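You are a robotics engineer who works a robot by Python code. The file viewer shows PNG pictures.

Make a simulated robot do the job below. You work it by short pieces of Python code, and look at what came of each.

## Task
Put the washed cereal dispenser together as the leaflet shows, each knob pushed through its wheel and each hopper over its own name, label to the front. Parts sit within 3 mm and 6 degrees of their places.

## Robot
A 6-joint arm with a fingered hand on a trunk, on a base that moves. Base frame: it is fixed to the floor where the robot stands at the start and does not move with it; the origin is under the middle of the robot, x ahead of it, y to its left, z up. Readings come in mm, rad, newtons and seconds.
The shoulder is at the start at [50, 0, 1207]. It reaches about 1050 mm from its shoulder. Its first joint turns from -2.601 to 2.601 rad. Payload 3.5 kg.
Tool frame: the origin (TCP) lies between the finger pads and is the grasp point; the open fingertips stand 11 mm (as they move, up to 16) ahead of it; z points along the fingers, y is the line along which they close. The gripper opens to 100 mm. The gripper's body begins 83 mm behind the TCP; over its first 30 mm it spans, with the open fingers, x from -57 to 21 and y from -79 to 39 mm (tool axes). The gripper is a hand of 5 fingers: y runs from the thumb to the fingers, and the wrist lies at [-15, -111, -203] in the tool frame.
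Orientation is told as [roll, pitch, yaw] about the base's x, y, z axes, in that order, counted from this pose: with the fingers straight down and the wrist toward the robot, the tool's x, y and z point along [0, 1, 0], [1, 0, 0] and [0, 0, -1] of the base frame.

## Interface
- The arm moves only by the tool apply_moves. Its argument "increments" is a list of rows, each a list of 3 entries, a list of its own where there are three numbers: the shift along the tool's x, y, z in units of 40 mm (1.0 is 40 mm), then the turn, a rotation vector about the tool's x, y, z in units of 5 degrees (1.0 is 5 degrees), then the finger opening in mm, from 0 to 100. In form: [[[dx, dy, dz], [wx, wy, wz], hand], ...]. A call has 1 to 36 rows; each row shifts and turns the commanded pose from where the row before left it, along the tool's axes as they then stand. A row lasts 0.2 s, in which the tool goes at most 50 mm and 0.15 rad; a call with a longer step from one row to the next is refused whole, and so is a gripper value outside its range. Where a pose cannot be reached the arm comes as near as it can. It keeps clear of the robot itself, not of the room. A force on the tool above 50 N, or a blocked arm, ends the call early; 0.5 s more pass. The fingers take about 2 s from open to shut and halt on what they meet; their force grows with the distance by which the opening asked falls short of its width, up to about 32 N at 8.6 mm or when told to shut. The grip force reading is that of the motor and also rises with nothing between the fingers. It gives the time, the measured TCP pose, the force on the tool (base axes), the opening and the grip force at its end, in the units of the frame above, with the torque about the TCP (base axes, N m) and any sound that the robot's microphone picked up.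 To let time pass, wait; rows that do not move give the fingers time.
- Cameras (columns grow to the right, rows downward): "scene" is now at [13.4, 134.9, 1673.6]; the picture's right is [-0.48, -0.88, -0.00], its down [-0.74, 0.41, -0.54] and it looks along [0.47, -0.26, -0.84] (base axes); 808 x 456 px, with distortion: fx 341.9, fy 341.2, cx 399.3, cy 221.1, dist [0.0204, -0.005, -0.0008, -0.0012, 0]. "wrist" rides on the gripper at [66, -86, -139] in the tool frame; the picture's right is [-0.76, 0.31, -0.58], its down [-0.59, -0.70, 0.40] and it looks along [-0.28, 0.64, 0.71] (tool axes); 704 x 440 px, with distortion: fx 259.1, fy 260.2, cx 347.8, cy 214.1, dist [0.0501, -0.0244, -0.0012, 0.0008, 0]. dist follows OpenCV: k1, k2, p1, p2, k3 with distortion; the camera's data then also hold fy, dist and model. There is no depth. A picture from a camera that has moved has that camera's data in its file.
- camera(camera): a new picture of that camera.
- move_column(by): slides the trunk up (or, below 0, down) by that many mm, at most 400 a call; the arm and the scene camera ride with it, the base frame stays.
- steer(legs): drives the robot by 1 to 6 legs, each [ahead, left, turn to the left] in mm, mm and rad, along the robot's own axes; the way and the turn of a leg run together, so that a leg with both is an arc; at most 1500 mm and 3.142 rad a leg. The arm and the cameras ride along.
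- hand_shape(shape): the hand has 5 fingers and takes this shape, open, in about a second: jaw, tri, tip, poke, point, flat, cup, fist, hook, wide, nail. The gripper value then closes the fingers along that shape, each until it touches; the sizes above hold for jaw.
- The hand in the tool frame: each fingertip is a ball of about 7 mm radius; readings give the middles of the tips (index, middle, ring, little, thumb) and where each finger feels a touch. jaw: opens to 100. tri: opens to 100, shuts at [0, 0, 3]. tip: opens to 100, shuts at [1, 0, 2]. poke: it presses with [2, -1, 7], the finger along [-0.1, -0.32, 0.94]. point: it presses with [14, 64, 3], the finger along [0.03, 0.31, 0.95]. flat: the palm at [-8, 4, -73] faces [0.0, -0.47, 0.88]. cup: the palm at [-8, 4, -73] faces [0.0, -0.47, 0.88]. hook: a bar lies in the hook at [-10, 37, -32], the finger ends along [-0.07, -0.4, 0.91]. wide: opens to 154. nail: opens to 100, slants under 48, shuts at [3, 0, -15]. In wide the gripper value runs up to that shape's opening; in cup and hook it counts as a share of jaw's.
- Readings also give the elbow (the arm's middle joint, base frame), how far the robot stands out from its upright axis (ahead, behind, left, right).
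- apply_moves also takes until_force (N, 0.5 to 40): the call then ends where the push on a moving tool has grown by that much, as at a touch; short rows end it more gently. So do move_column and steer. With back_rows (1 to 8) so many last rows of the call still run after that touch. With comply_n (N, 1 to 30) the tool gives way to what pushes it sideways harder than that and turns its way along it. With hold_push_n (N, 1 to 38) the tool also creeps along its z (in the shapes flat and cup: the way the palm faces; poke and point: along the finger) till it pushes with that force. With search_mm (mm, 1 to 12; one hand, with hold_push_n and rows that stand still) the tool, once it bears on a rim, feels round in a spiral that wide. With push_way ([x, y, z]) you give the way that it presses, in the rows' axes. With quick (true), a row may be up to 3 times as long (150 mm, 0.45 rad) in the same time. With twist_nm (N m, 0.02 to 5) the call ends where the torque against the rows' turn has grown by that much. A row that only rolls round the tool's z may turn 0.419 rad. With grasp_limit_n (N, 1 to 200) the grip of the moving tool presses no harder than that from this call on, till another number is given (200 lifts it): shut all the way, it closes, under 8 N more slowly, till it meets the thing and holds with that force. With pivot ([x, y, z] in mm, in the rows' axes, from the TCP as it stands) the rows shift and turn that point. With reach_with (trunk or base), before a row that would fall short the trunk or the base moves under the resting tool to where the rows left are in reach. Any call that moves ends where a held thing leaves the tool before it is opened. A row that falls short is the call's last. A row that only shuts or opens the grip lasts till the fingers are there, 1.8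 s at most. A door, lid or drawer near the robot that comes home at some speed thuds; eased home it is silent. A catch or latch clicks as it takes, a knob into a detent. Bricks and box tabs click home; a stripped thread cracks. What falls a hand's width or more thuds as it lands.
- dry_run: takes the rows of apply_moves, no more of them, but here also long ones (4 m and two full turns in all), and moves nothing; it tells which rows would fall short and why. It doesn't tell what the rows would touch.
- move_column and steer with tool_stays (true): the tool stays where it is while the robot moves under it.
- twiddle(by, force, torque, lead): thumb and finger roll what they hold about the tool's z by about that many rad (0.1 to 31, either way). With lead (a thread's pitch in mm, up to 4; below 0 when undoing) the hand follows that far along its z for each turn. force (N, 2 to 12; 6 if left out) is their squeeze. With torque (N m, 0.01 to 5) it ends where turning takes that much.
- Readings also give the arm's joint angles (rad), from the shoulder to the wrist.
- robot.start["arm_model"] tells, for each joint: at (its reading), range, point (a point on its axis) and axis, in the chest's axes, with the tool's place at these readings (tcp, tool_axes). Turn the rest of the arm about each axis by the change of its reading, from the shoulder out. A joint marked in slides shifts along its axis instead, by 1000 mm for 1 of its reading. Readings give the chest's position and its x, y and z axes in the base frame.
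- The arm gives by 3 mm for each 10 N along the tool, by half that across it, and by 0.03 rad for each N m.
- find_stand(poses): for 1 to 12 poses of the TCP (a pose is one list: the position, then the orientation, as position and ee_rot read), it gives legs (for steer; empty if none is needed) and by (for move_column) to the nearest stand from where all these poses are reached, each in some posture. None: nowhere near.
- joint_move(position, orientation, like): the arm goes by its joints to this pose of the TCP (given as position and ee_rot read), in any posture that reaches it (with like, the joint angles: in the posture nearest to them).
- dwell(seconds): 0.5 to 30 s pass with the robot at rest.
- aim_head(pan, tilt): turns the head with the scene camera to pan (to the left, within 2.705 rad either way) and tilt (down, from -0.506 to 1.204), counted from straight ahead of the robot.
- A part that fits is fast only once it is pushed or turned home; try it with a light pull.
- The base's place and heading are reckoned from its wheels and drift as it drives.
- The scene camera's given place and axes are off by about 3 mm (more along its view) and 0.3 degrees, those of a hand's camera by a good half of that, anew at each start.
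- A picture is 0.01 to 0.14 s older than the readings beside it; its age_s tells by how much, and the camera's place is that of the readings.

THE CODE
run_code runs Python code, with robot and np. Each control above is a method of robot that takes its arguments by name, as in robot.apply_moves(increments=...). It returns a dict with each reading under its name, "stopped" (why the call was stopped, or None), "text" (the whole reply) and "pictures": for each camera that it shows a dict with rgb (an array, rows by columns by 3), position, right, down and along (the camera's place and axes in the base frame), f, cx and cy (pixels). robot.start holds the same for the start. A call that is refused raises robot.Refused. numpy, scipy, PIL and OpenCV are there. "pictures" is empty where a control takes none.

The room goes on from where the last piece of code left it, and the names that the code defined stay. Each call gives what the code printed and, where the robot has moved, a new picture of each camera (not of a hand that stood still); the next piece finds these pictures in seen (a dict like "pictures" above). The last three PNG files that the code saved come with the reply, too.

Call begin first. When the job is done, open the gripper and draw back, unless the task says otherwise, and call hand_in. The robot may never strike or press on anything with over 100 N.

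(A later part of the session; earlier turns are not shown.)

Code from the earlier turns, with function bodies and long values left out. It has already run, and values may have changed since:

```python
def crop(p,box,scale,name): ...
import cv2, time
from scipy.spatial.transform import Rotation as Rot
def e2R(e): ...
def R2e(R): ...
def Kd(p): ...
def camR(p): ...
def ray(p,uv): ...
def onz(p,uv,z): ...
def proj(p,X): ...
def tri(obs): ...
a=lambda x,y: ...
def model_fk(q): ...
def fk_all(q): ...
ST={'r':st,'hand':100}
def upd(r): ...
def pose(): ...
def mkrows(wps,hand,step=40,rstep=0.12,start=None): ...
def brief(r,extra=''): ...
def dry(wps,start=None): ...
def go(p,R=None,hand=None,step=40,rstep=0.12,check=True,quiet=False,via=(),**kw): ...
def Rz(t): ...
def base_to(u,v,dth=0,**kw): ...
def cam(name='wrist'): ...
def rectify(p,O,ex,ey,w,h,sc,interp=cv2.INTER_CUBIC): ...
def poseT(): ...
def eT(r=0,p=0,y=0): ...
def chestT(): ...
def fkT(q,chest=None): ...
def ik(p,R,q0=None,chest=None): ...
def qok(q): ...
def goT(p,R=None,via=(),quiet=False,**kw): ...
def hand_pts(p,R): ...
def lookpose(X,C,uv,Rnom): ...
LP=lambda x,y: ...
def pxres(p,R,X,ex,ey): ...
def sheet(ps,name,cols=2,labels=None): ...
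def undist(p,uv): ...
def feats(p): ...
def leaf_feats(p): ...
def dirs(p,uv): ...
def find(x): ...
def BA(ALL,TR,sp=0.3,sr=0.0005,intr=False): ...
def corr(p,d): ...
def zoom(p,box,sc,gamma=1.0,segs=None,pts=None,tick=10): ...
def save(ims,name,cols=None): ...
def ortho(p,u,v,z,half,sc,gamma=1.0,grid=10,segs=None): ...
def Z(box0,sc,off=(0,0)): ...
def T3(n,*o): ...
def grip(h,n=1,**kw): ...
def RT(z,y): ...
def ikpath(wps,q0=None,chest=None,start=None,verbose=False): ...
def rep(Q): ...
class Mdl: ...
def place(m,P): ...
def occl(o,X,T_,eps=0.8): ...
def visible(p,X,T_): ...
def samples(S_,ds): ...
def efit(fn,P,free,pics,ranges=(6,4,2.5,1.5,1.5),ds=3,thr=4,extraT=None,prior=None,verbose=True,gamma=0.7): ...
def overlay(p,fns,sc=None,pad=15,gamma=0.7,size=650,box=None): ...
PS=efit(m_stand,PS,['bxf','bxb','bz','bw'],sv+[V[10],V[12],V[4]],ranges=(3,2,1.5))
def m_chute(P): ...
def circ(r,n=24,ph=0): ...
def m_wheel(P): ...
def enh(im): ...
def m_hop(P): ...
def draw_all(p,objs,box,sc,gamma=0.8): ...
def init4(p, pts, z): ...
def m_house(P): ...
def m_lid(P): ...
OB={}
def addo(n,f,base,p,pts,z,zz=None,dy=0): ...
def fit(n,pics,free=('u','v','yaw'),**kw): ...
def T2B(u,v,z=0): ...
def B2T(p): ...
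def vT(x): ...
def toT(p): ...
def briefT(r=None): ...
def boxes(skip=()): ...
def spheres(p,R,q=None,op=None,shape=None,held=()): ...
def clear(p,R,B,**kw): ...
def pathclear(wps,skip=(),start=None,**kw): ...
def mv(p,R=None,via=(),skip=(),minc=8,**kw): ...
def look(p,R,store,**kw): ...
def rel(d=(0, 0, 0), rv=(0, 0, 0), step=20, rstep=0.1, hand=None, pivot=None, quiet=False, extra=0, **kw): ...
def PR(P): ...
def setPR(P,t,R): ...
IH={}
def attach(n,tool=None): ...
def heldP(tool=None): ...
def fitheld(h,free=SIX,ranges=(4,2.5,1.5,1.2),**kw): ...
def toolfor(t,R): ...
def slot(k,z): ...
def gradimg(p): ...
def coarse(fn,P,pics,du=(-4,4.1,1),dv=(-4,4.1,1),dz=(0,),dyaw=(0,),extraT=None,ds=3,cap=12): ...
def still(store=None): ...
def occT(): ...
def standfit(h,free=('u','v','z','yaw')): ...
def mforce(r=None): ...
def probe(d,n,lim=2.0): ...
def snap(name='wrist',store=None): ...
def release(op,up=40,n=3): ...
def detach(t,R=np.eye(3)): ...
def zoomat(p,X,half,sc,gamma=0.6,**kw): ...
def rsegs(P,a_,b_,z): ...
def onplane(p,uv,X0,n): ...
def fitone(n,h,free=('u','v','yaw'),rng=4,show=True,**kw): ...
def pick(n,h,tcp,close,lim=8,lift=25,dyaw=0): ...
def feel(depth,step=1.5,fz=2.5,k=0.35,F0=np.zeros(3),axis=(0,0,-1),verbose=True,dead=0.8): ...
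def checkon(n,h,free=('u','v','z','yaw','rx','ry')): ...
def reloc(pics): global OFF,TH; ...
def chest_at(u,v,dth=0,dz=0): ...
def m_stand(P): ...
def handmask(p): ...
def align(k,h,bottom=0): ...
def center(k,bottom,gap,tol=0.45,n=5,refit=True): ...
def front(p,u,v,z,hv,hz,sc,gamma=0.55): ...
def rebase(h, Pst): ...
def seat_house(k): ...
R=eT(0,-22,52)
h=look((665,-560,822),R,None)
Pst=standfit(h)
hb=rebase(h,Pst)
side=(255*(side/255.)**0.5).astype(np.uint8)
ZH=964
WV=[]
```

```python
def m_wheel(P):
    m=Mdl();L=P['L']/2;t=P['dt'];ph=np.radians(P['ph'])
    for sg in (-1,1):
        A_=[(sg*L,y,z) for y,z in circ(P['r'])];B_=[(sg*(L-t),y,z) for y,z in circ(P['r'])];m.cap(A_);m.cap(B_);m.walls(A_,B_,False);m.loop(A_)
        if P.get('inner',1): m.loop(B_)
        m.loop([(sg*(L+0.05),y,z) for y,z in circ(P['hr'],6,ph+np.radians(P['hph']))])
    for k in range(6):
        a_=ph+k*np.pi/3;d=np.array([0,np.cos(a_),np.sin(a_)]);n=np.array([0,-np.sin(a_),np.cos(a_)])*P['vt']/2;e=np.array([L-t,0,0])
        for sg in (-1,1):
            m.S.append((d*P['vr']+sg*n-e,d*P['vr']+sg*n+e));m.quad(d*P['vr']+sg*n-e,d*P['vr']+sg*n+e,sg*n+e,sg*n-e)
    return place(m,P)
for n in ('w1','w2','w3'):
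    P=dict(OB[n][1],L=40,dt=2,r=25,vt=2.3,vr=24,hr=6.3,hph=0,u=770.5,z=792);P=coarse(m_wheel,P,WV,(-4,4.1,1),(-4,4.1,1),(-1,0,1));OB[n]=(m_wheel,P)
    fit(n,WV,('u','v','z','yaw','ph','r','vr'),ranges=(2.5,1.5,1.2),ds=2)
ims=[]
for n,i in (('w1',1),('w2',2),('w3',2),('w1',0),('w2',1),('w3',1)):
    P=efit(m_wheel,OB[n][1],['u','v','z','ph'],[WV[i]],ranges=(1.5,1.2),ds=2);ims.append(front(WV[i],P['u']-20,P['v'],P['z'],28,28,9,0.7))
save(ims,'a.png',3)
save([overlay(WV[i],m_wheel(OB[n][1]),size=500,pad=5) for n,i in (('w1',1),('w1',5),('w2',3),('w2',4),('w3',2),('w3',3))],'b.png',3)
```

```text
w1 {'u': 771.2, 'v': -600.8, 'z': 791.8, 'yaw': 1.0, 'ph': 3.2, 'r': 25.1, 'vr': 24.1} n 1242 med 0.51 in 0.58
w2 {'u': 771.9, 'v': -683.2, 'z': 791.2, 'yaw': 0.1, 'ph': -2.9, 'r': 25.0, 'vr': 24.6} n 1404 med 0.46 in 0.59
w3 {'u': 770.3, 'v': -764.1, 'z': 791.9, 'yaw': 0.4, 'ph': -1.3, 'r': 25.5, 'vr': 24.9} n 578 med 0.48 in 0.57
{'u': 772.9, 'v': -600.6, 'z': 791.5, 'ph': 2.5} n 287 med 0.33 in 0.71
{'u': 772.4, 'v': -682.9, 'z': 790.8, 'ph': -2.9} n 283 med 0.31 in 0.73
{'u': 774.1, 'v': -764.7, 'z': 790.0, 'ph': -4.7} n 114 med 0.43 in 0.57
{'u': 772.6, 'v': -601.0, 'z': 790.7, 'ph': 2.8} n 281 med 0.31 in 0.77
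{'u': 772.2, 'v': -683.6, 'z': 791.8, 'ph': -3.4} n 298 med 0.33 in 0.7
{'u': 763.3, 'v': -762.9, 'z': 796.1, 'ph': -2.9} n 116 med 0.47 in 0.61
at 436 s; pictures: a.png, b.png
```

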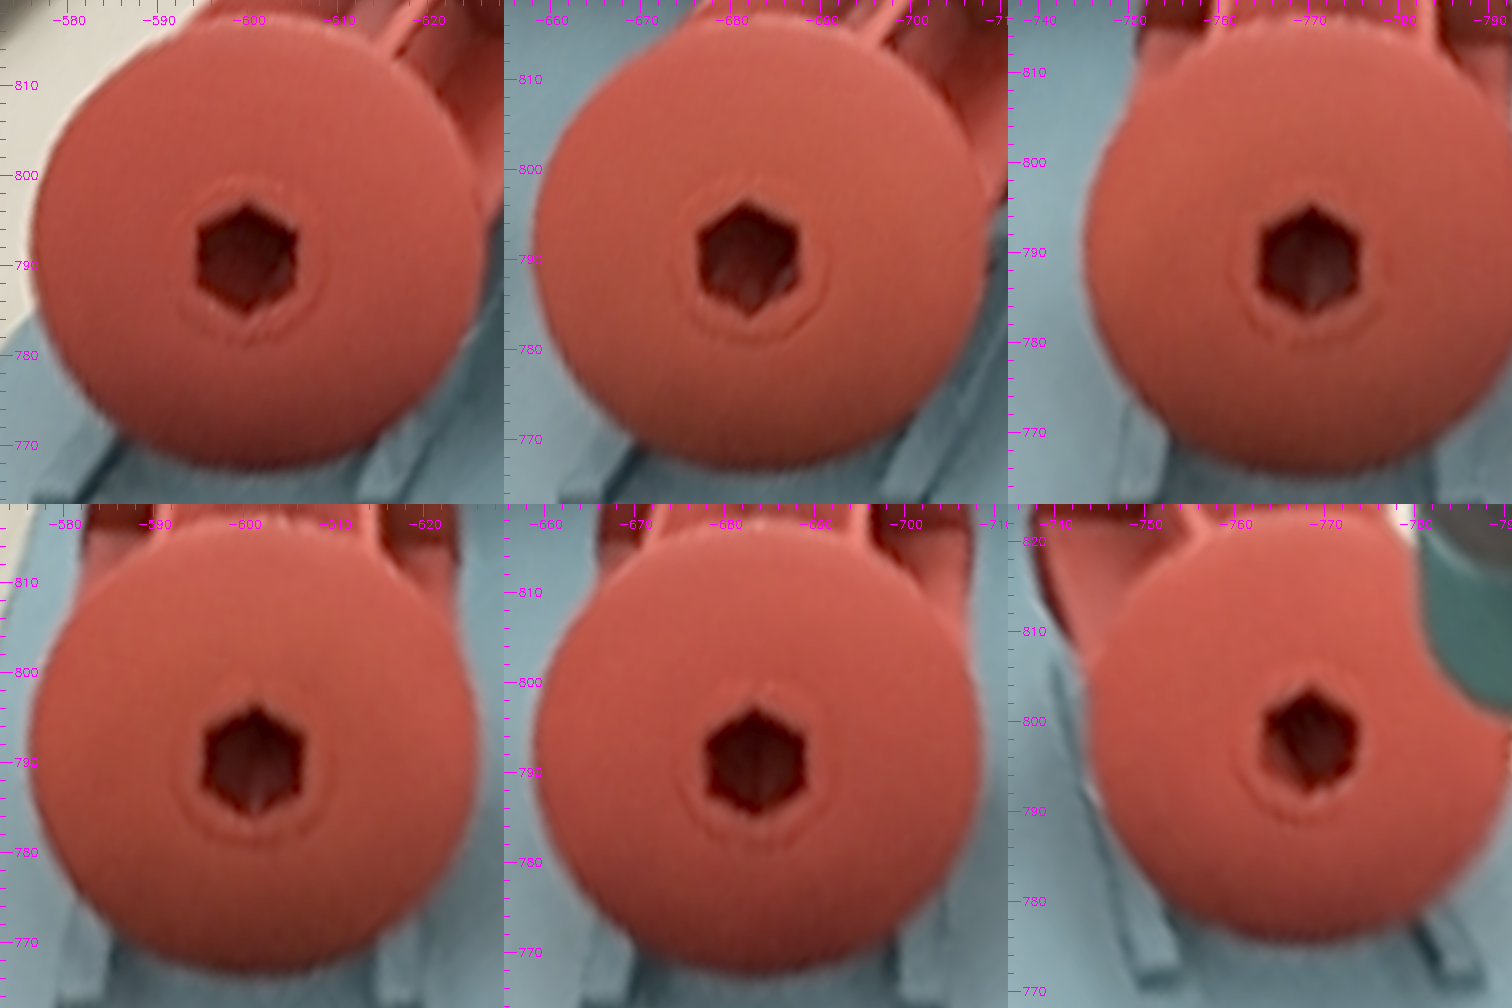

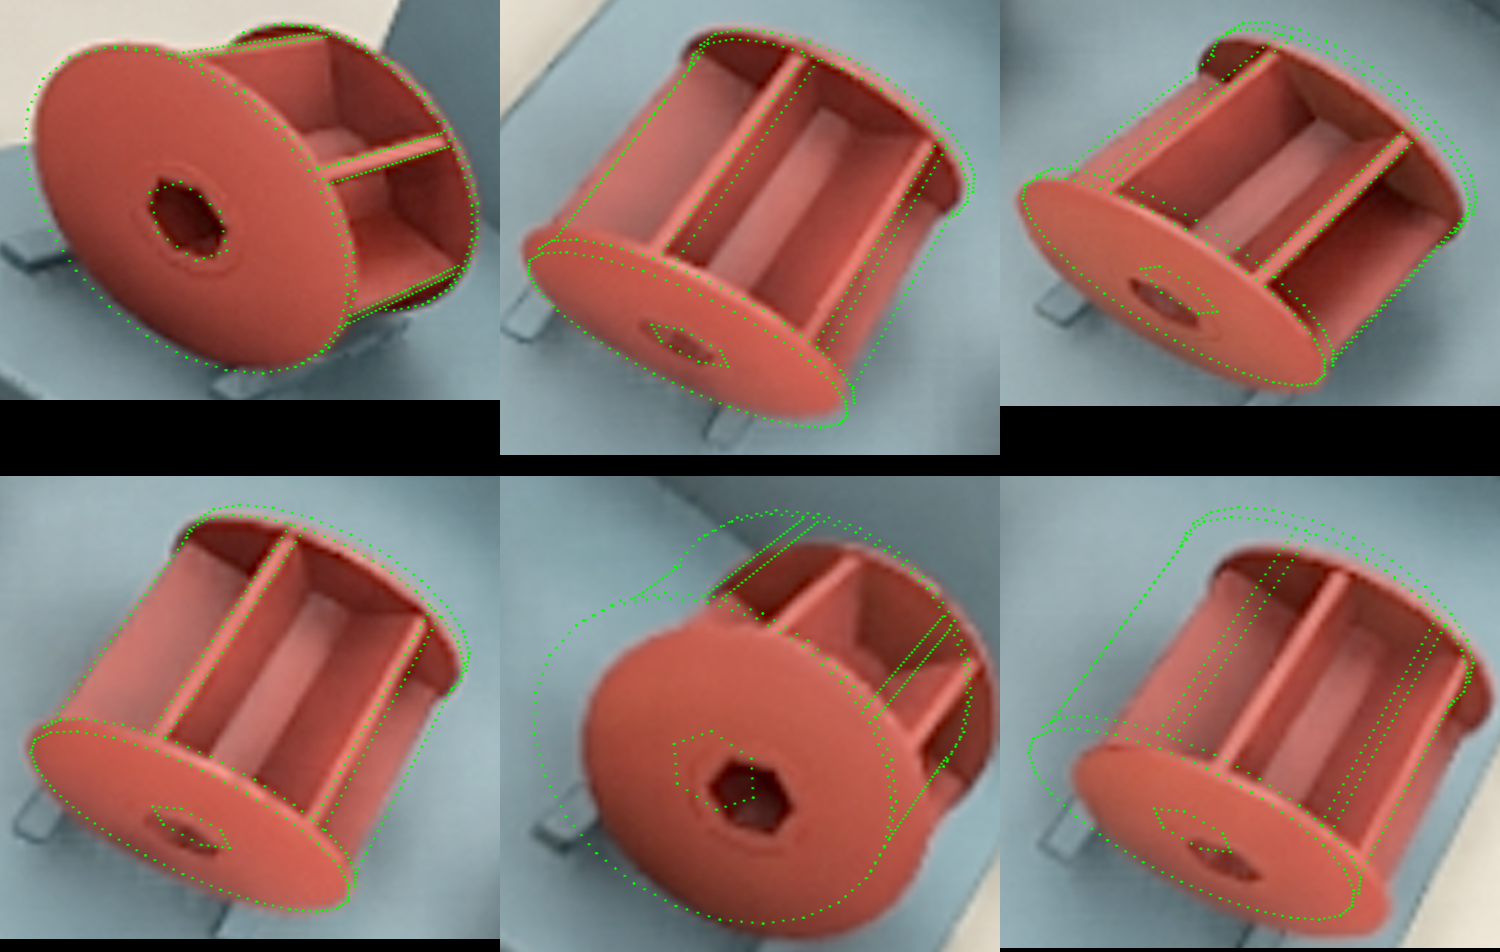

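```python
for n in ('w1','w2','w3'): OB[n][1].update(hph=30,hr=6.5,r=24.8,vr=24,z=791.5,yaw=0)
OB['w2'][1].update(v=-685,u=772);OB['w3'][1].update(v=-770,u=772,ph=0)
for n,i in (('w1',5),('w2',4),('w3',3)): fitone(n,WV[i],('u','v','yaw','ph'),show=False,ds=2)
grip(9,3);h=still();print(h['tips'])
tp,tR=h['tool']
im=zoom(h,(300,190,420,330),7,0.8,pts=[tp]+[tp+tR@np.array(t) for t in h['tips']]);save(im,'a.png')
```

```text
w1 {'u': 771.9, 'v': -599.0, 'yaw': 0.0, 'ph': 3.0} n 270 med 0.32 in 0.73
w2 {'u': 771.4, 'v': -682.5, 'yaw': 0.1, 'ph': -2.1} n 269 med 0.29 in 0.72
w3 {'u': 770.2, 'v': -770.3, 'yaw': 0.3, 'ph': 3.1} n 266 med 0.28 in 0.74
[[1.2, 12.3, 3.0], [-8.8, -12.1, -32.4], [-23.7, -16.6, -41.5], [-32.5, -15.9, -48.4], [0.0, -11.7, 2.9]]
at 439 s; pictures: scene, wrist, a.png
```

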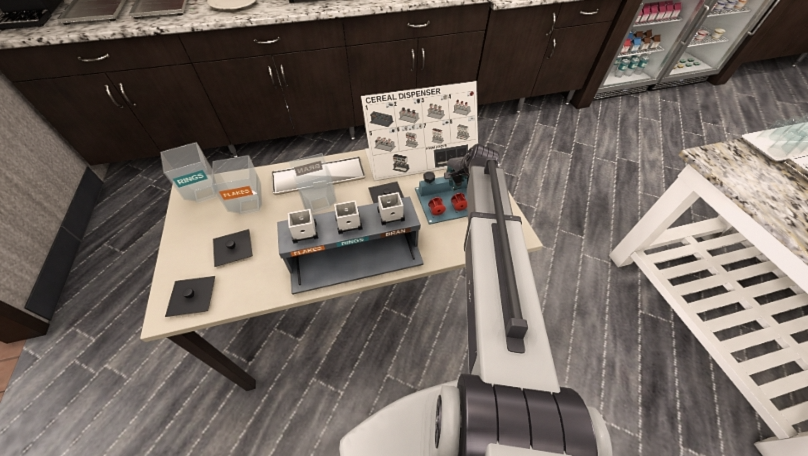

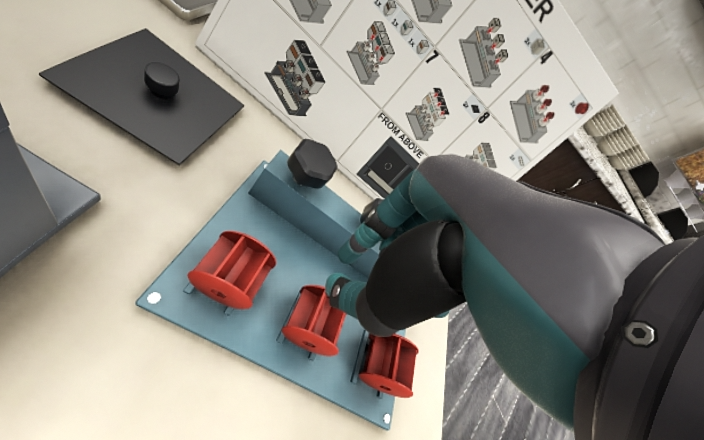

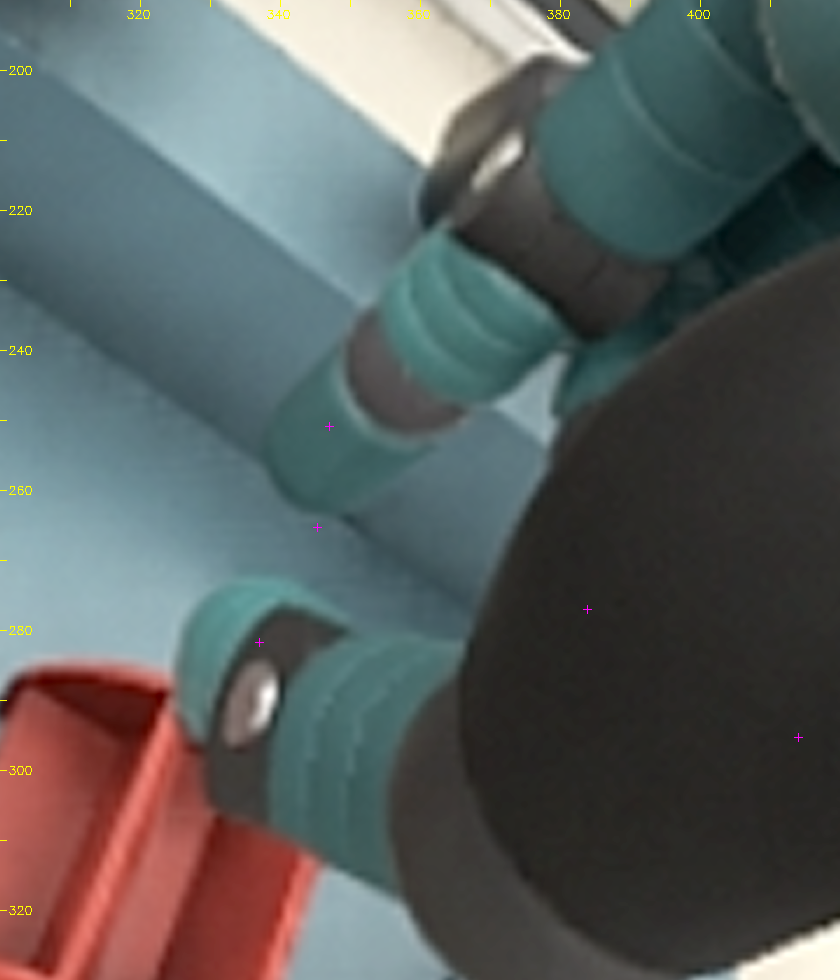

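```python
def intool(h,uv,x):
    tp,tR=h['tool'];return (tR.T@(onplane(h,uv,tp+tR[:,0]*x,tR[:,0])-tp)).round(1)
print('thumb bolt',intool(h,(336,290),10),intool(h,(336,290),9),'index bolt',intool(h,(371,213),9),'DIP',intool(h,(357,242),0),'idx tip',intool(h,(346.5,254.5),1.2),'thumb tip',intool(h,(336,283),0))
def vane_pose(P,r=19.5,back=0):
    t,Rw=PR(P);a_=np.radians(P['ph']+120);d=Rw@np.array([0,np.cos(a_),np.sin(a_)]);n=Rw@np.array([0,-np.sin(a_),np.cos(a_)])
    R=RT(-d,n if n[1]<0 else -n);c=t+d*(r+back);return c-R@np.array([0.7,0,3]),R
P=OB['w1'][1];tcp,R=vane_pose(P,back=30);print(tcp,np.degrees(R2e(R)),clear(vane_pose(P)[0],R,boxes(['w1']),op=9))
h=look(tcp,R,None,via=[(tcp+[0,-10,60],R)]);briefT()
P=fitone('w1',h,('u','v','yaw','ph'),ds=2)
```

```text
thumb bolt [ 10.  -28.3 -20.3] [  9.  -27.3 -18.3] index bolt [  9.   26.6 -26.5] DIP [ 0.  18.2 -4.4] idx tip [1.2 8.7 1.7] thumb tip [  0.  -12.4   3.6]
[ 771.22 -627.61  835.52] [  0.    33.01 -89.98] (2.0, 'w2', [0.0, 29.0, -40.0])
T [ 770.4 -627.6  834.9] rpy [  0.1  32.8 -89.8] F [-0.4  0.2 -0.1] Tq [-0.    0.02  0.  ] op 8.7 gf 0.0 q [ 0.3   1.37  0.    0.24 -0.07 -1.35  1.27] 
    mean force: [0.29, -0.03, 0.02]
w1 {'u': 768.8, 'v': -598.1, 'yaw': 0.3, 'ph': 2.7} n 225 med 0.3 in 0.72
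at 444 s; pictures: scene, wrist, a.png
```

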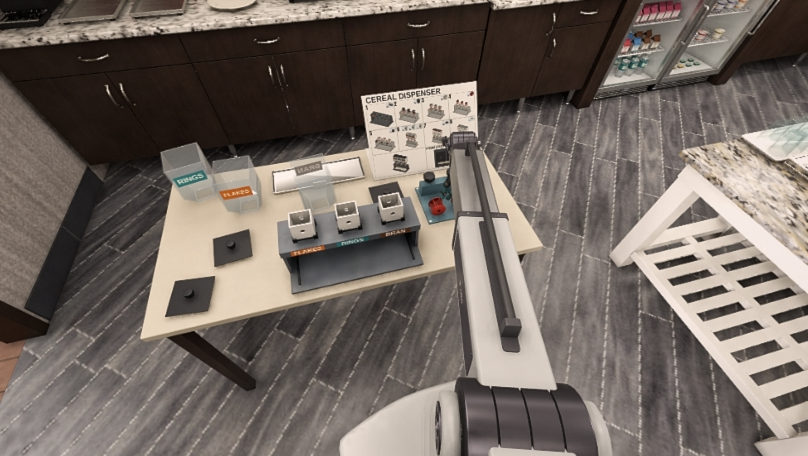

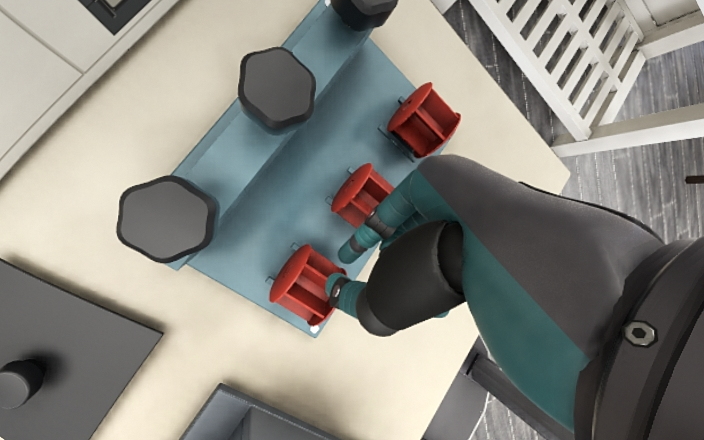

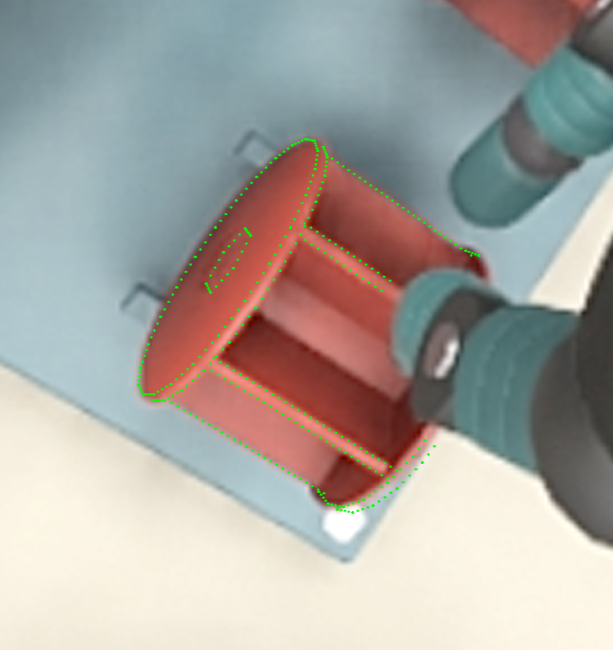

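```python
for n,pp in (('w1',h),('w1',WV[5]),('w1',WV[4]),('w2',WV[3]),('w3',WV[3]),('w3',h)):
    P=dict(OB[n][1],L=38.5);P=coarse(m_wheel,P,[pp],(-4,4.1,0.5),(-4,4.1,0.5))
    efit(m_wheel,P,['u','v','L','r','ph','vr','dt','vt'],[pp],ranges=(1.5,1.2,1),ds=2)
```

```text
{'u': 769.4, 'v': -598.1, 'L': 38.7, 'r': 25.4, 'ph': 2.7, 'vr': 23.9, 'dt': 1.8, 'vt': 2.5} n 221 med 0.23 in 0.81
{'u': 771.5, 'v': -599.0, 'L': 38.2, 'r': 25.4, 'ph': 2.9, 'vr': 24.0, 'dt': 1.5, 'vt': 2.4} n 274 med 0.21 in 0.84
{'u': 770.7, 'v': -599.9, 'L': 37.9, 'r': 25.3, 'ph': 2.6, 'vr': 23.9, 'dt': 1.4, 'vt': 2.4} n 262 med 0.2 in 0.88
{'u': 769.1, 'v': -683.6, 'L': 37.6, 'r': 25.2, 'ph': -2.8, 'vr': 23.7, 'dt': 1.4, 'vt': 2.4} n 268 med 0.19 in 0.8
{'u': 769.4, 'v': -770.3, 'L': 37.8, 'r': 25.1, 'ph': 3.0, 'vr': 23.8, 'dt': 1.5, 'vt': 2.4} n 279 med 0.18 in 0.85
{'u': 769.8, 'v': -768.6, 'L': 39.1, 'r': 25.3, 'ph': 2.5, 'vr': 23.6, 'dt': 1.9, 'vt': 2.2} n 260 med 0.3 in 0.76
at 444 s; pictures: none, as the robot has not moved
```

```python
for n in ('w1','w2','w3'): OB[n][1].update(L=38.2,dt=1.6,r=25.2,vt=2.4,vr=23.8)
def pickwheel(n,h):
    P=fitone(n,h,('u','v','yaw','ph'),ds=2,show=False)
    tcp,R=vane_pose(P,back=14);rel(tcp-h['tool'][0],quiet=True,step=8,until_force=3)
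    h=still();P=fitone(n,h,('u','v','yaw','ph'),ds=2,show=False);i1=overlay(h,m_wheel(P),pad=25,size=500)
    tcp,R=vane_pose(P,back=14);d=tcp-h['tool'][0];print('corr',d.round(1));d=d-R[:,2]*(d@R[:,2])
    if np.linalg.norm(d)>0.6: rel(d,quiet=True)
    r=rel(R[:,2]*((vane_pose(P)[0]-h['tool'][0])@R[:,2]),step=3,until_force=2.5)
    h0=still();P=fitone(n,h0,('u','v','ph'),ds=2,rng=2,show=False);print('left',(vane_pose(P)[0]-h0['tool'][0]).round(1));i2=overlay(h0,m_wheel(P),pad=25,size=500)
    save([i1,i2],'a.png');return h0
h0=pickwheel('w1',h)
```

```text
w1 {'u': 769.4, 'v': -598.0, 'yaw': 0.3, 'ph': 2.7} n 227 med 0.26 in 0.8
w1 {'u': 770.5, 'v': -598.1, 'yaw': 0.1, 'ph': 3.1} n 203 med 0.22 in 0.73
corr [-0.8  0.5  0.3]
T [ 769.1 -610.6  811.5] rpy [ -0.1  32.8 -89.8] F [-0.3 -1.1  0.3] Tq [-0.01 -0.01  0.  ] op 8.7 gf 0.1 q [ 0.28  1.34  0.    0.24 -0.07 -1.32  1.3 ] 
w1 {'u': 769.6, 'v': -598.4, 'ph': 2.5} n 186 med 0.26 in 0.67
left [ 0.1  1.3 -1. ]
at 448 s; pictures: scene, wrist, a.png
```

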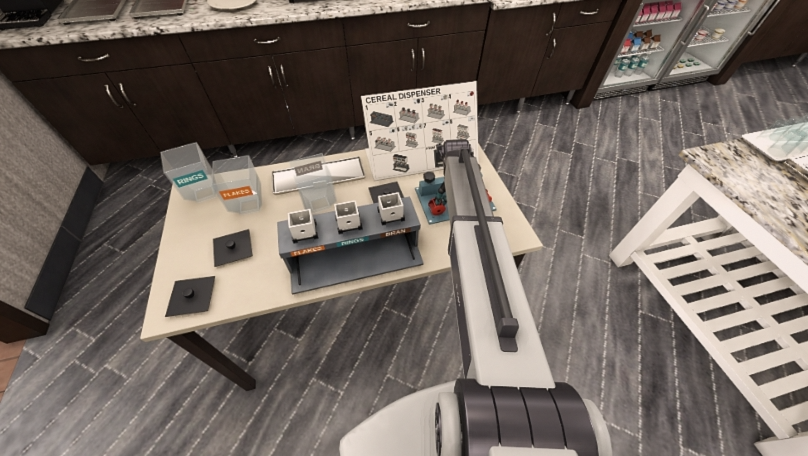

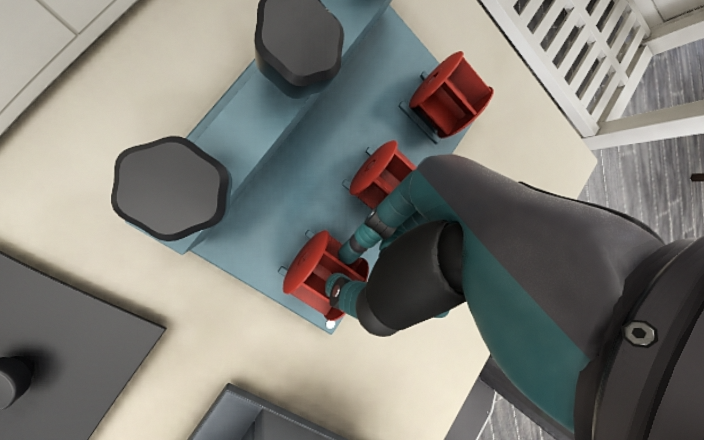

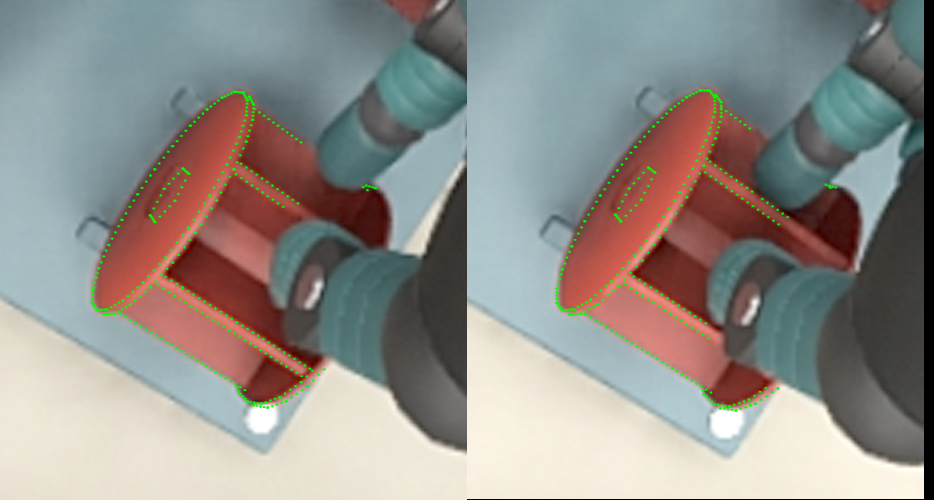

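```python
def closewheel(n,d):
    rel(d,quiet=True,step=2,until_force=2.5);h0=still();fitone(n,h0,('u','v','ph'),ds=2,rng=2,show=False)
    r=grip(0,3,grasp_limit_n=9);briefT();print(r['fingertips'][0],r['fingertips'][4]);attach(n,h0['tool'])
    r=rel((0,0,20),step=5);h=still()
    Ph=fitheld(h,('u','v','z','yaw','ry','ph'),ds=2);IH['P']['ph']=Ph['ph'];save(overlay(h,m_wheel(Ph),pad=25),'a.png');return h,Ph
h,Ph=closewheel('w1',(0,1.6,-1.6))
```

```text
w1 {'u': 769.1, 'v': -597.0, 'ph': 2.8} n 181 med 0.27 in 0.65
T [ 768.9 -607.3  810.7] rpy [ -0.1  32.8 -89.8] F [ 0.9  0.3 -0.2] Tq [ 0.01 -0.01  0.  ] op 3.7 gf 9.2 q [ 0.28  1.34  0.    0.24 -0.07 -1.32  1.3 ] 
    mean force: [-0.37, -0.19, 0.45]
    touch: [[2.1, 2.4, 2.2], -, -, -, [1.2, -0.8, 2.0]]
[2.2, 7.6, 1.8] [1.2, -6.1, 2.1]
T [ 769.6 -610.1  830.5] rpy [ -0.1  32.8 -89.8] F [-0.1  0.2 -0.1] Tq [-0.04  0.01  0.02] op 5.4 gf 9.2 q [ 0.28  1.36  0.    0.24 -0.07 -1.35  1.3 ] 
    touch: [[1.9, 2.1, 2.2], -, -, -, [1.0, -1.1, 2.1]]
held {'u': 770.3, 'v': -599.5, 'z': 812.3, 'yaw': 4.9, 'ry': -2.5, 'ph': -0.6} n 175 med 0.16 in 0.83
  in tool [ 1.5  0.6 20.3]
at 452 s; pictures: scene, wrist, a.png
```

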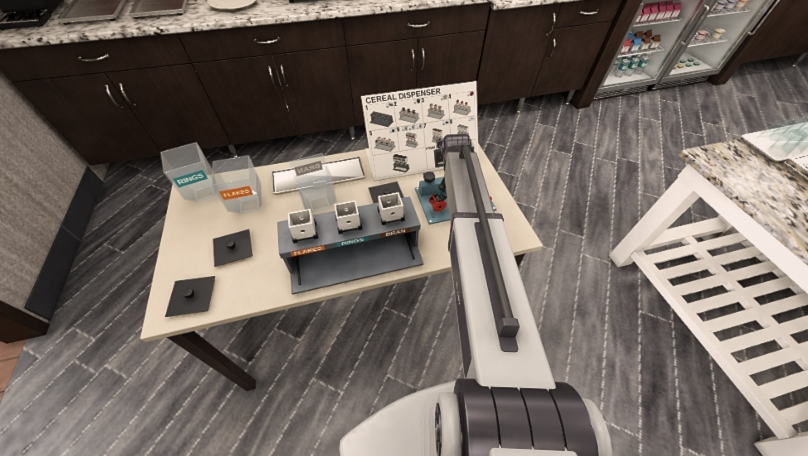

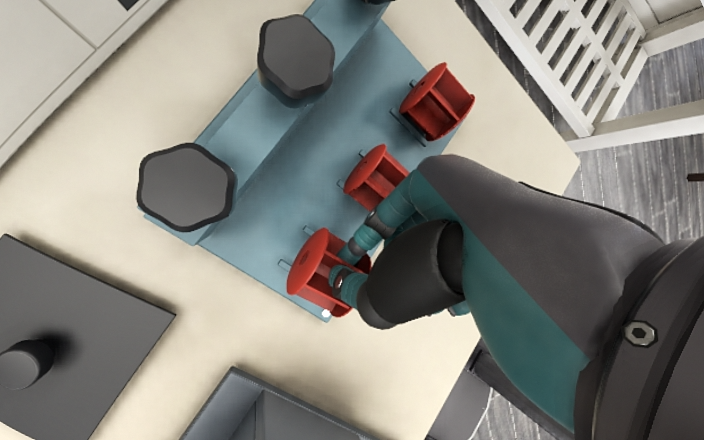

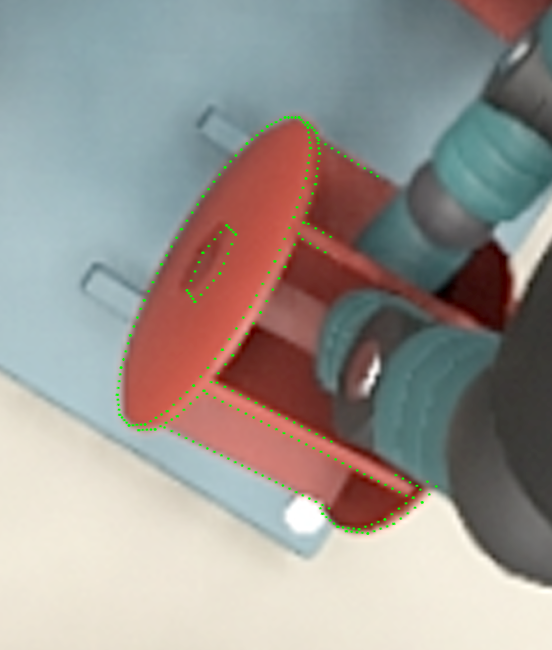

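```python
HN={1:'hoA',0:'hoB',-1:'hoC'}
def Rx(a_): return Rot.from_euler('x',a_,degrees=True).as_matrix()
def housefit(h,k,free=('u','v','z','yaw')):
    f,P=OB[HN[k]];ex=IH['f'](heldP(h['tool']))[1] if IH else None
    P=coarse(f,P,[h],(-4,4.1,0.6),(-4,4.1,0.6),(-2,-1,0,1,2),extraT=ex);print('house',end=' ')
    return efit(f,P,list(free),[h],ranges=(2,1.5,1.2),extraT=ex)
def wheel_center(k,above,tol=0.5,n=4):
    for i in range(n):
        h=still();Ph=fitheld(h,('u','v','z','yaw','ry','rx'),ds=2,ranges=(2.5,1.5,1.2),extraT=m_house(OB[HN[k]][1])[1]);Pq=housefit(h,k)
        t,Rw=PR(Ph);d=PR(Pq)[0]+[0,0,above]-t;ax=Rw[:,0];want=PR(Pq)[1][:,0];rv=np.degrees(np.cross(ax,want))
        vane=(Ph['rx']+Ph['ph']+120)
        print('to go',d.round(1),'turn',rv.round(1),'vane',round(vane,1))
        if np.abs(d[:2]).max()<tol and np.abs(rv).max()<1 and abs(d[2])<2: break
        r=rel(d*(1 if i==0 else 0.8),np.where(np.abs(rv)>0.6,rv,0),pivot=t,step=5,quiet=True,until_force=3)
        if r['stopped']: briefT();break
    save(overlay(h,[m_wheel(Ph),m_house(Pq)],pad=15,size=800),'a.png');return h,Ph,Pq,d
def wheel_over(k):
    ST['held']=[(tuple(IH['t']),32)]
    tp,tR=toolfor(slot(k,ZH+42),Rx(-30-IH['P']['ph']));p,R=poseT();print(tp,np.degrees(R2e(tR)))
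    look(tp,tR,None,via=[(p+[-10,0,200],R),((700,-560,1045),tR),(tp+[0,0,15],tR)],minc=5)
    return wheel_center(k,31)
h,Ph,Pq,d=wheel_over(1)
```

```text
[ 684.55 -168.91 1026.29] [  0.2    3.28 -95.3 ]
held {'u': 681.8, 'v': -168.9, 'z': 1005.0, 'yaw': 1.1, 'ry': 0.1, 'rx': -29.4} n 173 med 0.18 in 0.86
  in tool [ 2.   0.5 20.2]
house {'u': 683.3, 'v': -168.5, 'z': 963.6, 'yaw': -0.2} n 189 med 0.15 in 0.91
to go [  1.5   0.4 -10.4] turn [-0.  -0.1 -1.4] vane 90.0
held {'u': 684.1, 'v': -169.3, 'z': 996.0, 'yaw': -0.1, 'ry': 0.1, 'rx': -29.2} n 175 med 0.19 in 0.85
  in tool [ 2.1  0.3 19.7]
house {'u': 682.6, 'v': -167.7, 'z': 964.3, 'yaw': -0.2} n 175 med 0.13 in 0.93
to go [-1.5  1.6 -0.6] turn [-0.  -0.1 -0.1] vane 90.2
held {'u': 684.6, 'v': -167.2, 'z': 996.4, 'yaw': -0.1, 'ry': 0.1, 'rx': -29.3} n 168 med 0.18 in 0.87
  in tool [ 2.1  0.2 19.7]
house {'u': 683.9, 'v': -167.4, 'z': 965.0, 'yaw': -0.3} n 174 med 0.19 in 0.89
to go [-0.7 -0.2 -0.4] turn [-0.  -0.1 -0.1] vane 90.1
held {'u': 683.3, 'v': -168.5, 'z': 994.9, 'yaw': -0.0, 'ry': 0.1, 'rx': -29.1} n 169 med 0.18 in 0.88
  in tool [ 2.1  0.2 19.7]
house {'u': 683.5, 'v': -168.6, 'z': 963.8, 'yaw': -0.3} n 165 med 0.13 in 0.91
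to go [ 0.2 -0.2 -0. ] turn [-0.  -0.1 -0.3] vane 90.3
at 462 s; pictures: scene, wrist, a.png
```

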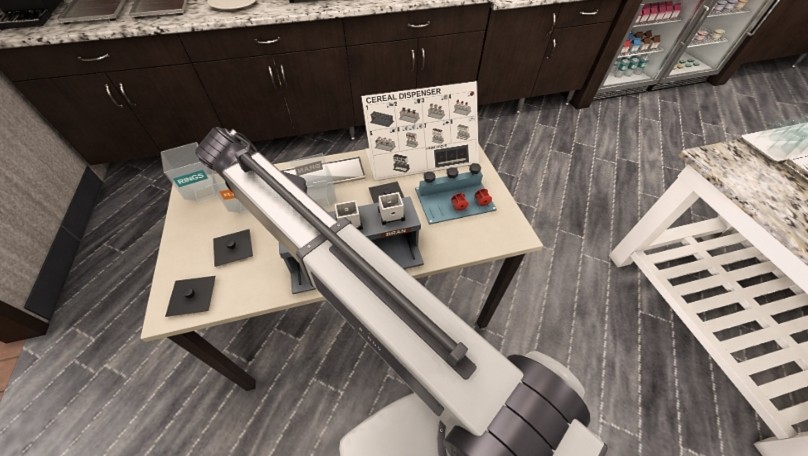

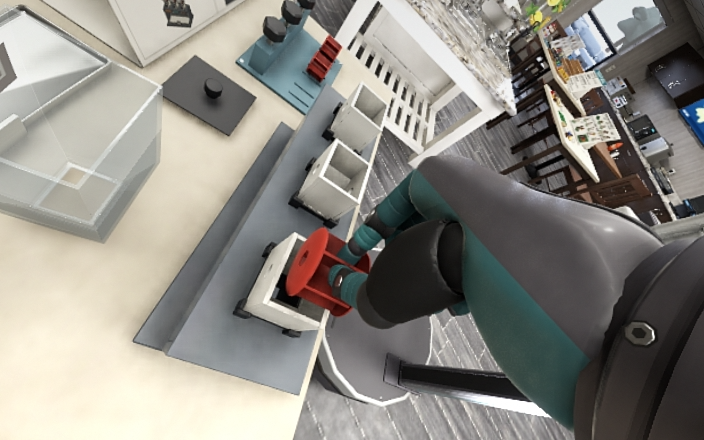

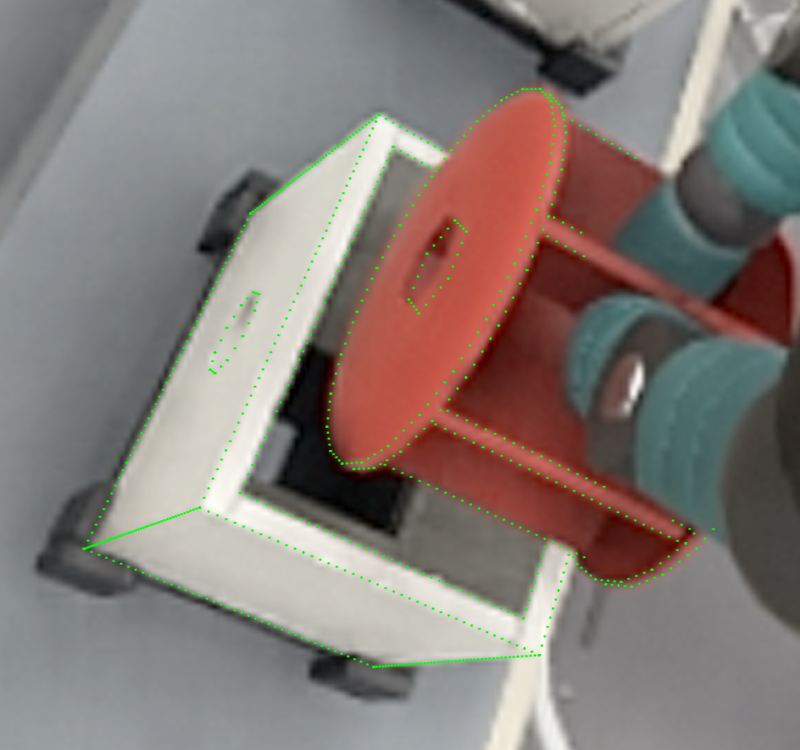

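```python
def wheel_down(k):
    rel((0,0,-20),step=5,until_force=3,quiet=True)
    h,Ph,Pq,d=wheel_center(k,10,tol=0.6,n=2)
    print(feel(24,step=4,fz=1.5,F0=np.array([0,0,-0.3])))
    print(feel(17,step=1.4,fz=1.5,F0=np.array([0,0,-0.3])))
    h=still();Ph=fitheld(h,('u','v','z','yaw','ry','rx'),ds=2,ranges=(2.5,1.5,1.2),extraT=m_house(OB[HN[k]][1])[1]);Pq=housefit(h,k)
    print('wheel rel. housing top',(PR(Ph)[0]-PR(Pq)[0]).round(1));briefT()
    save(overlay(h,[m_wheel(Ph),m_house(Pq)],pad=15,size=800),'a.png')
wheel_down(1)
```

```text
held {'u': 684.1, 'v': -169.8, 'z': 973.8, 'yaw': -2.2, 'ry': -2.9, 'rx': -31.4} n 171 med 0.22 in 0.77
  in tool [ 2.1  1.6 21.1]
house {'u': 684.8, 'v': -168.1, 'z': 964.4, 'yaw': -0.2} n 162 med 0.13 in 0.91
to go [0.7 1.7 0.6] turn [0.  2.9 1.9] vane 88.0
held {'u': 685.3, 'v': -166.6, 'z': 974.5, 'yaw': -0.1, 'ry': 0.7, 'rx': -31.4} n 158 med 0.21 in 0.82
  in tool [ 1.7  1.5 20.6]
house {'u': 685.0, 'v': -167.3, 'z': 964.2, 'yaw': -0.3} n 166 med 0.13 in 0.91
to go [-0.2 -0.7 -0.3] turn [-0.  -0.7 -0.2] vane 88.0
4 [ 683.8 -165.2  992. ] F [ 0.2  0.1 -0. ] Tq [-0.    0.01 -0.01] op 3.9 
8 [ 684.3 -166.9  988.8] F [0.1 0.1 0.1] Tq [-0.02 -0.01 -0.01] op 3.9 
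12 [ 685.  -167.2  984. ] F [ 0.1 -0.2 -0.2] Tq [0.   0.   0.01] op 3.9 
16 [ 682.8 -166.9  980.1] F [0.1 0.  0.1] Tq [-0.02  0.04 -0.02] op 4.1 
20 [ 684.7 -166.4  975.1] F [ 0.2 -0.4  0.3] Tq [-0.    0.01 -0.01] op 5.0 
24 [ 684.8 -165.6  972. ] F [ 0.1 -0.1  0.1] Tq [-0.01  0.02 -0.03] op 5.0 
(24, True)
1.4 [ 683.9 -166.2  970.2] F [-0.3 -0.1  0.1] Tq [-0.01 -0.01  0.  ] op 5.0 
2.8 [ 683.  -167.3  969.1] F [-0.3  0.4  0.3] Tq [-0.   -0.04 -0.02] op 5.0 
4.2 [ 684.2 -166.6  966.7] F [-0.1 -0.  -0.2] Tq [-0.    0.02 -0.04] op 5.0 
5.6 [ 684.6 -166.7  967.1] F [-0.4 -0.3  0.3] Tq [0.03 0.03 0.02] op 5.0 
7.0 [ 683.2 -166.2  965. ] F [-0.2 -0.1 -0.2] Tq [-0.04  0.02  0.02] op 5.0 
8.4 [ 682.9 -166.5  963.9] F [ 0.1 -0.1 -0.1] Tq [-0.03  0.04  0.03] op 5.0 
9.8 [ 683.8 -166.5  961.2] F [-0.1  0.   0.2] Tq [0.02 0.   0.02] op 4.1 
11.2 [ 684.5 -168.3  959.8] F [-0.3  0.1  0.2] Tq [0.02 0.01 0.05] op 4.1 
12.6 [ 683.5 -166.1  958.3] F [-0.1  0.1 -0. ] Tq [ 0.02 -0.03  0.04] op 4.1 
14.0 [ 683.2 -166.1  958.2] F [-0.   0.2  1. ] Tq [-0.03 -0.04  0.  ] op 4.1 
15.4 [ 683.4 -165.9  957.7] F [ 0.7 -0.1  4. ] Tq [ 0.02 -0.05  0.04] op 4.1 
(15.400000000000002, False)
held {'u': 680.5, 'v': -169.8, 'z': 933.2, 'yaw': -0.3, 'ry': 4.0, 'rx': -33.6} n 54 med 0.13 in 0.87
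  in tool [-1.1  5.3 23.8]
house {'u': 684.2, 'v': -166.4, 'z': 964.4, 'yaw': -0.3} n 173 med 0.14 in 0.94
wheel rel. housing top [ -3.8  -3.4 -31.1]
T [ 683.4 -165.9  957.7] rpy [ -1.8   2.9 -95. ] F [ 1.  -0.5  3.4] Tq [-0.   -0.03  0.01] op 4.1 gf 9.1 q [-0.54  1.51  0.    0.22 -0.48 -1.88  2.12] 
    mean force: [0.92, -0.2, 4.19]
    touch: [[2.5, 2.6, 2.5], -, -, -, [0.8, -1.0, 2.0]]
at 485 s; pictures: scene, wrist, a.png
```

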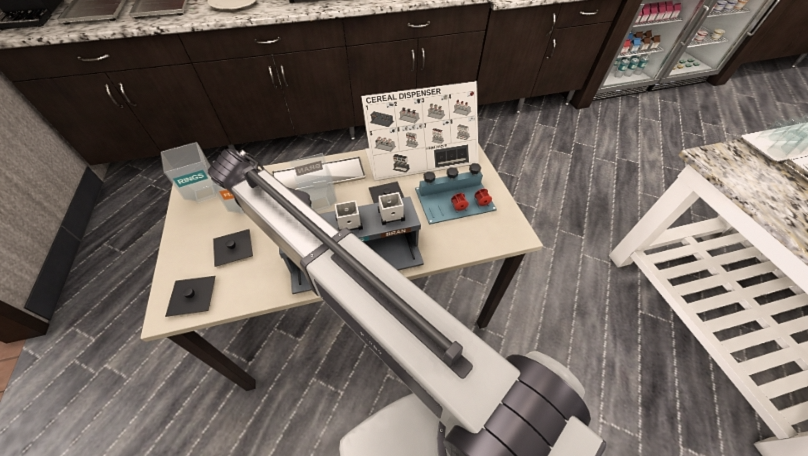

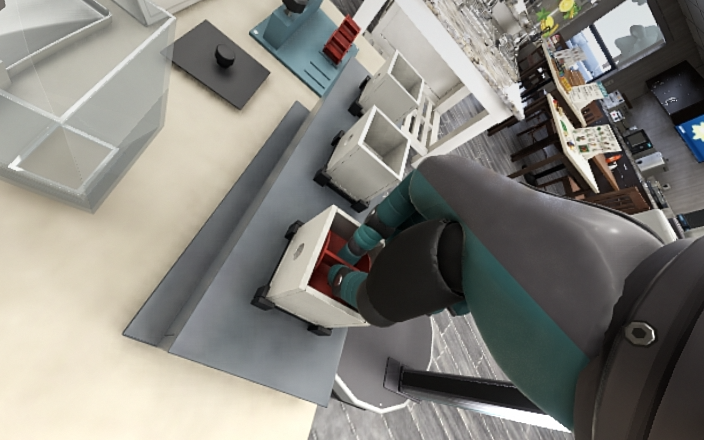

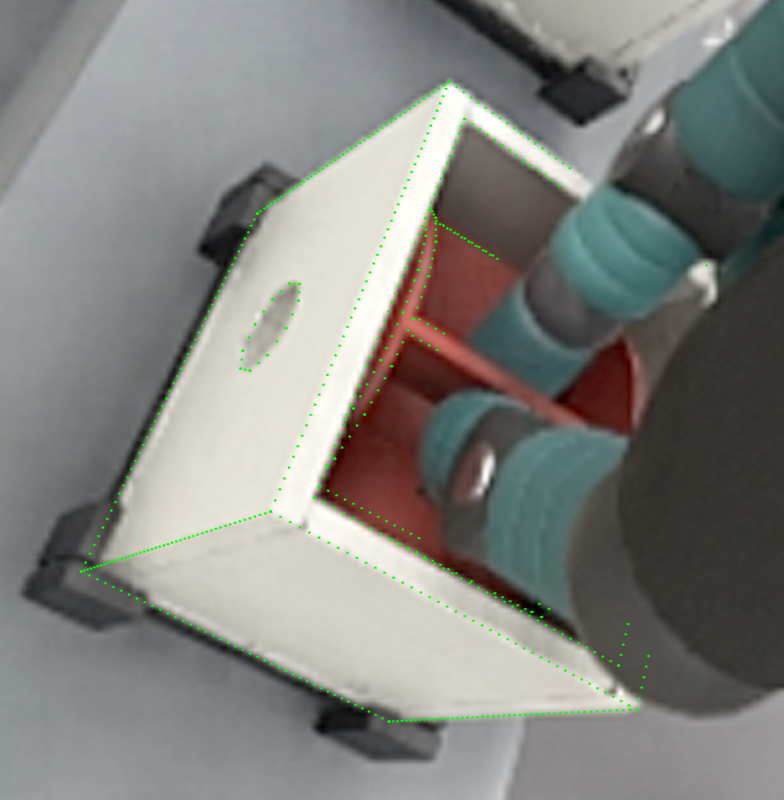

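```python
def wheel_release(k):
    rel((0,0,0.9),quiet=True);r=grip(9,3);briefT();ST['held']=()
    r=rel((0,0,30),step=4,until_force=2.5)
    ph=IH['P']['ph'];detach(slot(k,ZH-26.5));n=[x for x in OB][-1];OB[n][1].update(ph=30,rx=0,ry=0,yaw=0);return n
def wheel_check(n,k,h):
    Pq=housefit(h,k);P=dict(OB[n][1],u=Pq['u'],v=Pq['v'],z=Pq['z']-26.5,yaw=Pq['yaw'],inner=0);ex=m_house(Pq)[1]
    best=None
    P=efit(m_wheel,P,['u','v','yaw','ph'],[h],ranges=(4,2.5,1.5,1.2),ds=2,extraT=ex)
    print(n,'rel. housing',round(P['u']-Pq['u'],1),round(P['v']-Pq['v'],1),'yaw',round(P['yaw']-Pq['yaw'],1),'ph',round(P['ph'],1))
    OB[n][1]['ph']=P['ph'];return overlay(h,[m_wheel(P),m_house(Pq)],size=700)
n=wheel_release(1)
h=look(slot(1,1000)+[40,-70,0],eT(0,0,-20),None,via=[(slot(1,1030),poseT()[1])]);save(wheel_check(n,1,h),'a.png')
```

```text
T [ 682.7 -167.9  960.3] rpy [ -1.9   2.8 -95. ] F [ 0.6 -1.3  5.2] Tq [ 0.03  0.03 -0.02] op 9.3 gf 0.1 q [-0.54  1.52  0.    0.22 -0.48 -1.88  2.12] 
    mean force: [-0.04, -0.41, 2.0]
    touch: [[4.1, 15.3, 10.2], -, -, -, [3.7, -13.7, 13.0]]
T [ 684.2 -167.4  986.8] rpy [ -2.1   2.9 -95. ] F [ 0.4 -0.2 -0.6] Tq [-0.03 -0.01  0.  ] op 9.8 gf 0.1 q [-0.54  1.56  0.    0.22 -0.48 -1.92  2.1 ] 
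house {'u': 684.5, 'v': -168.1, 'z': 965.1, 'yaw': 0.1} n 142 med 0.19 in 0.9
{'u': 684.0, 'v': -168.1, 'yaw': 0.2, 'ph': 29.4} n 139 med 0.28 in 0.73
w1 rel. housing -0.5 0.0 yaw 0.0 ph 29.4
at 493 s; pictures: scene, wrist, a.png
```

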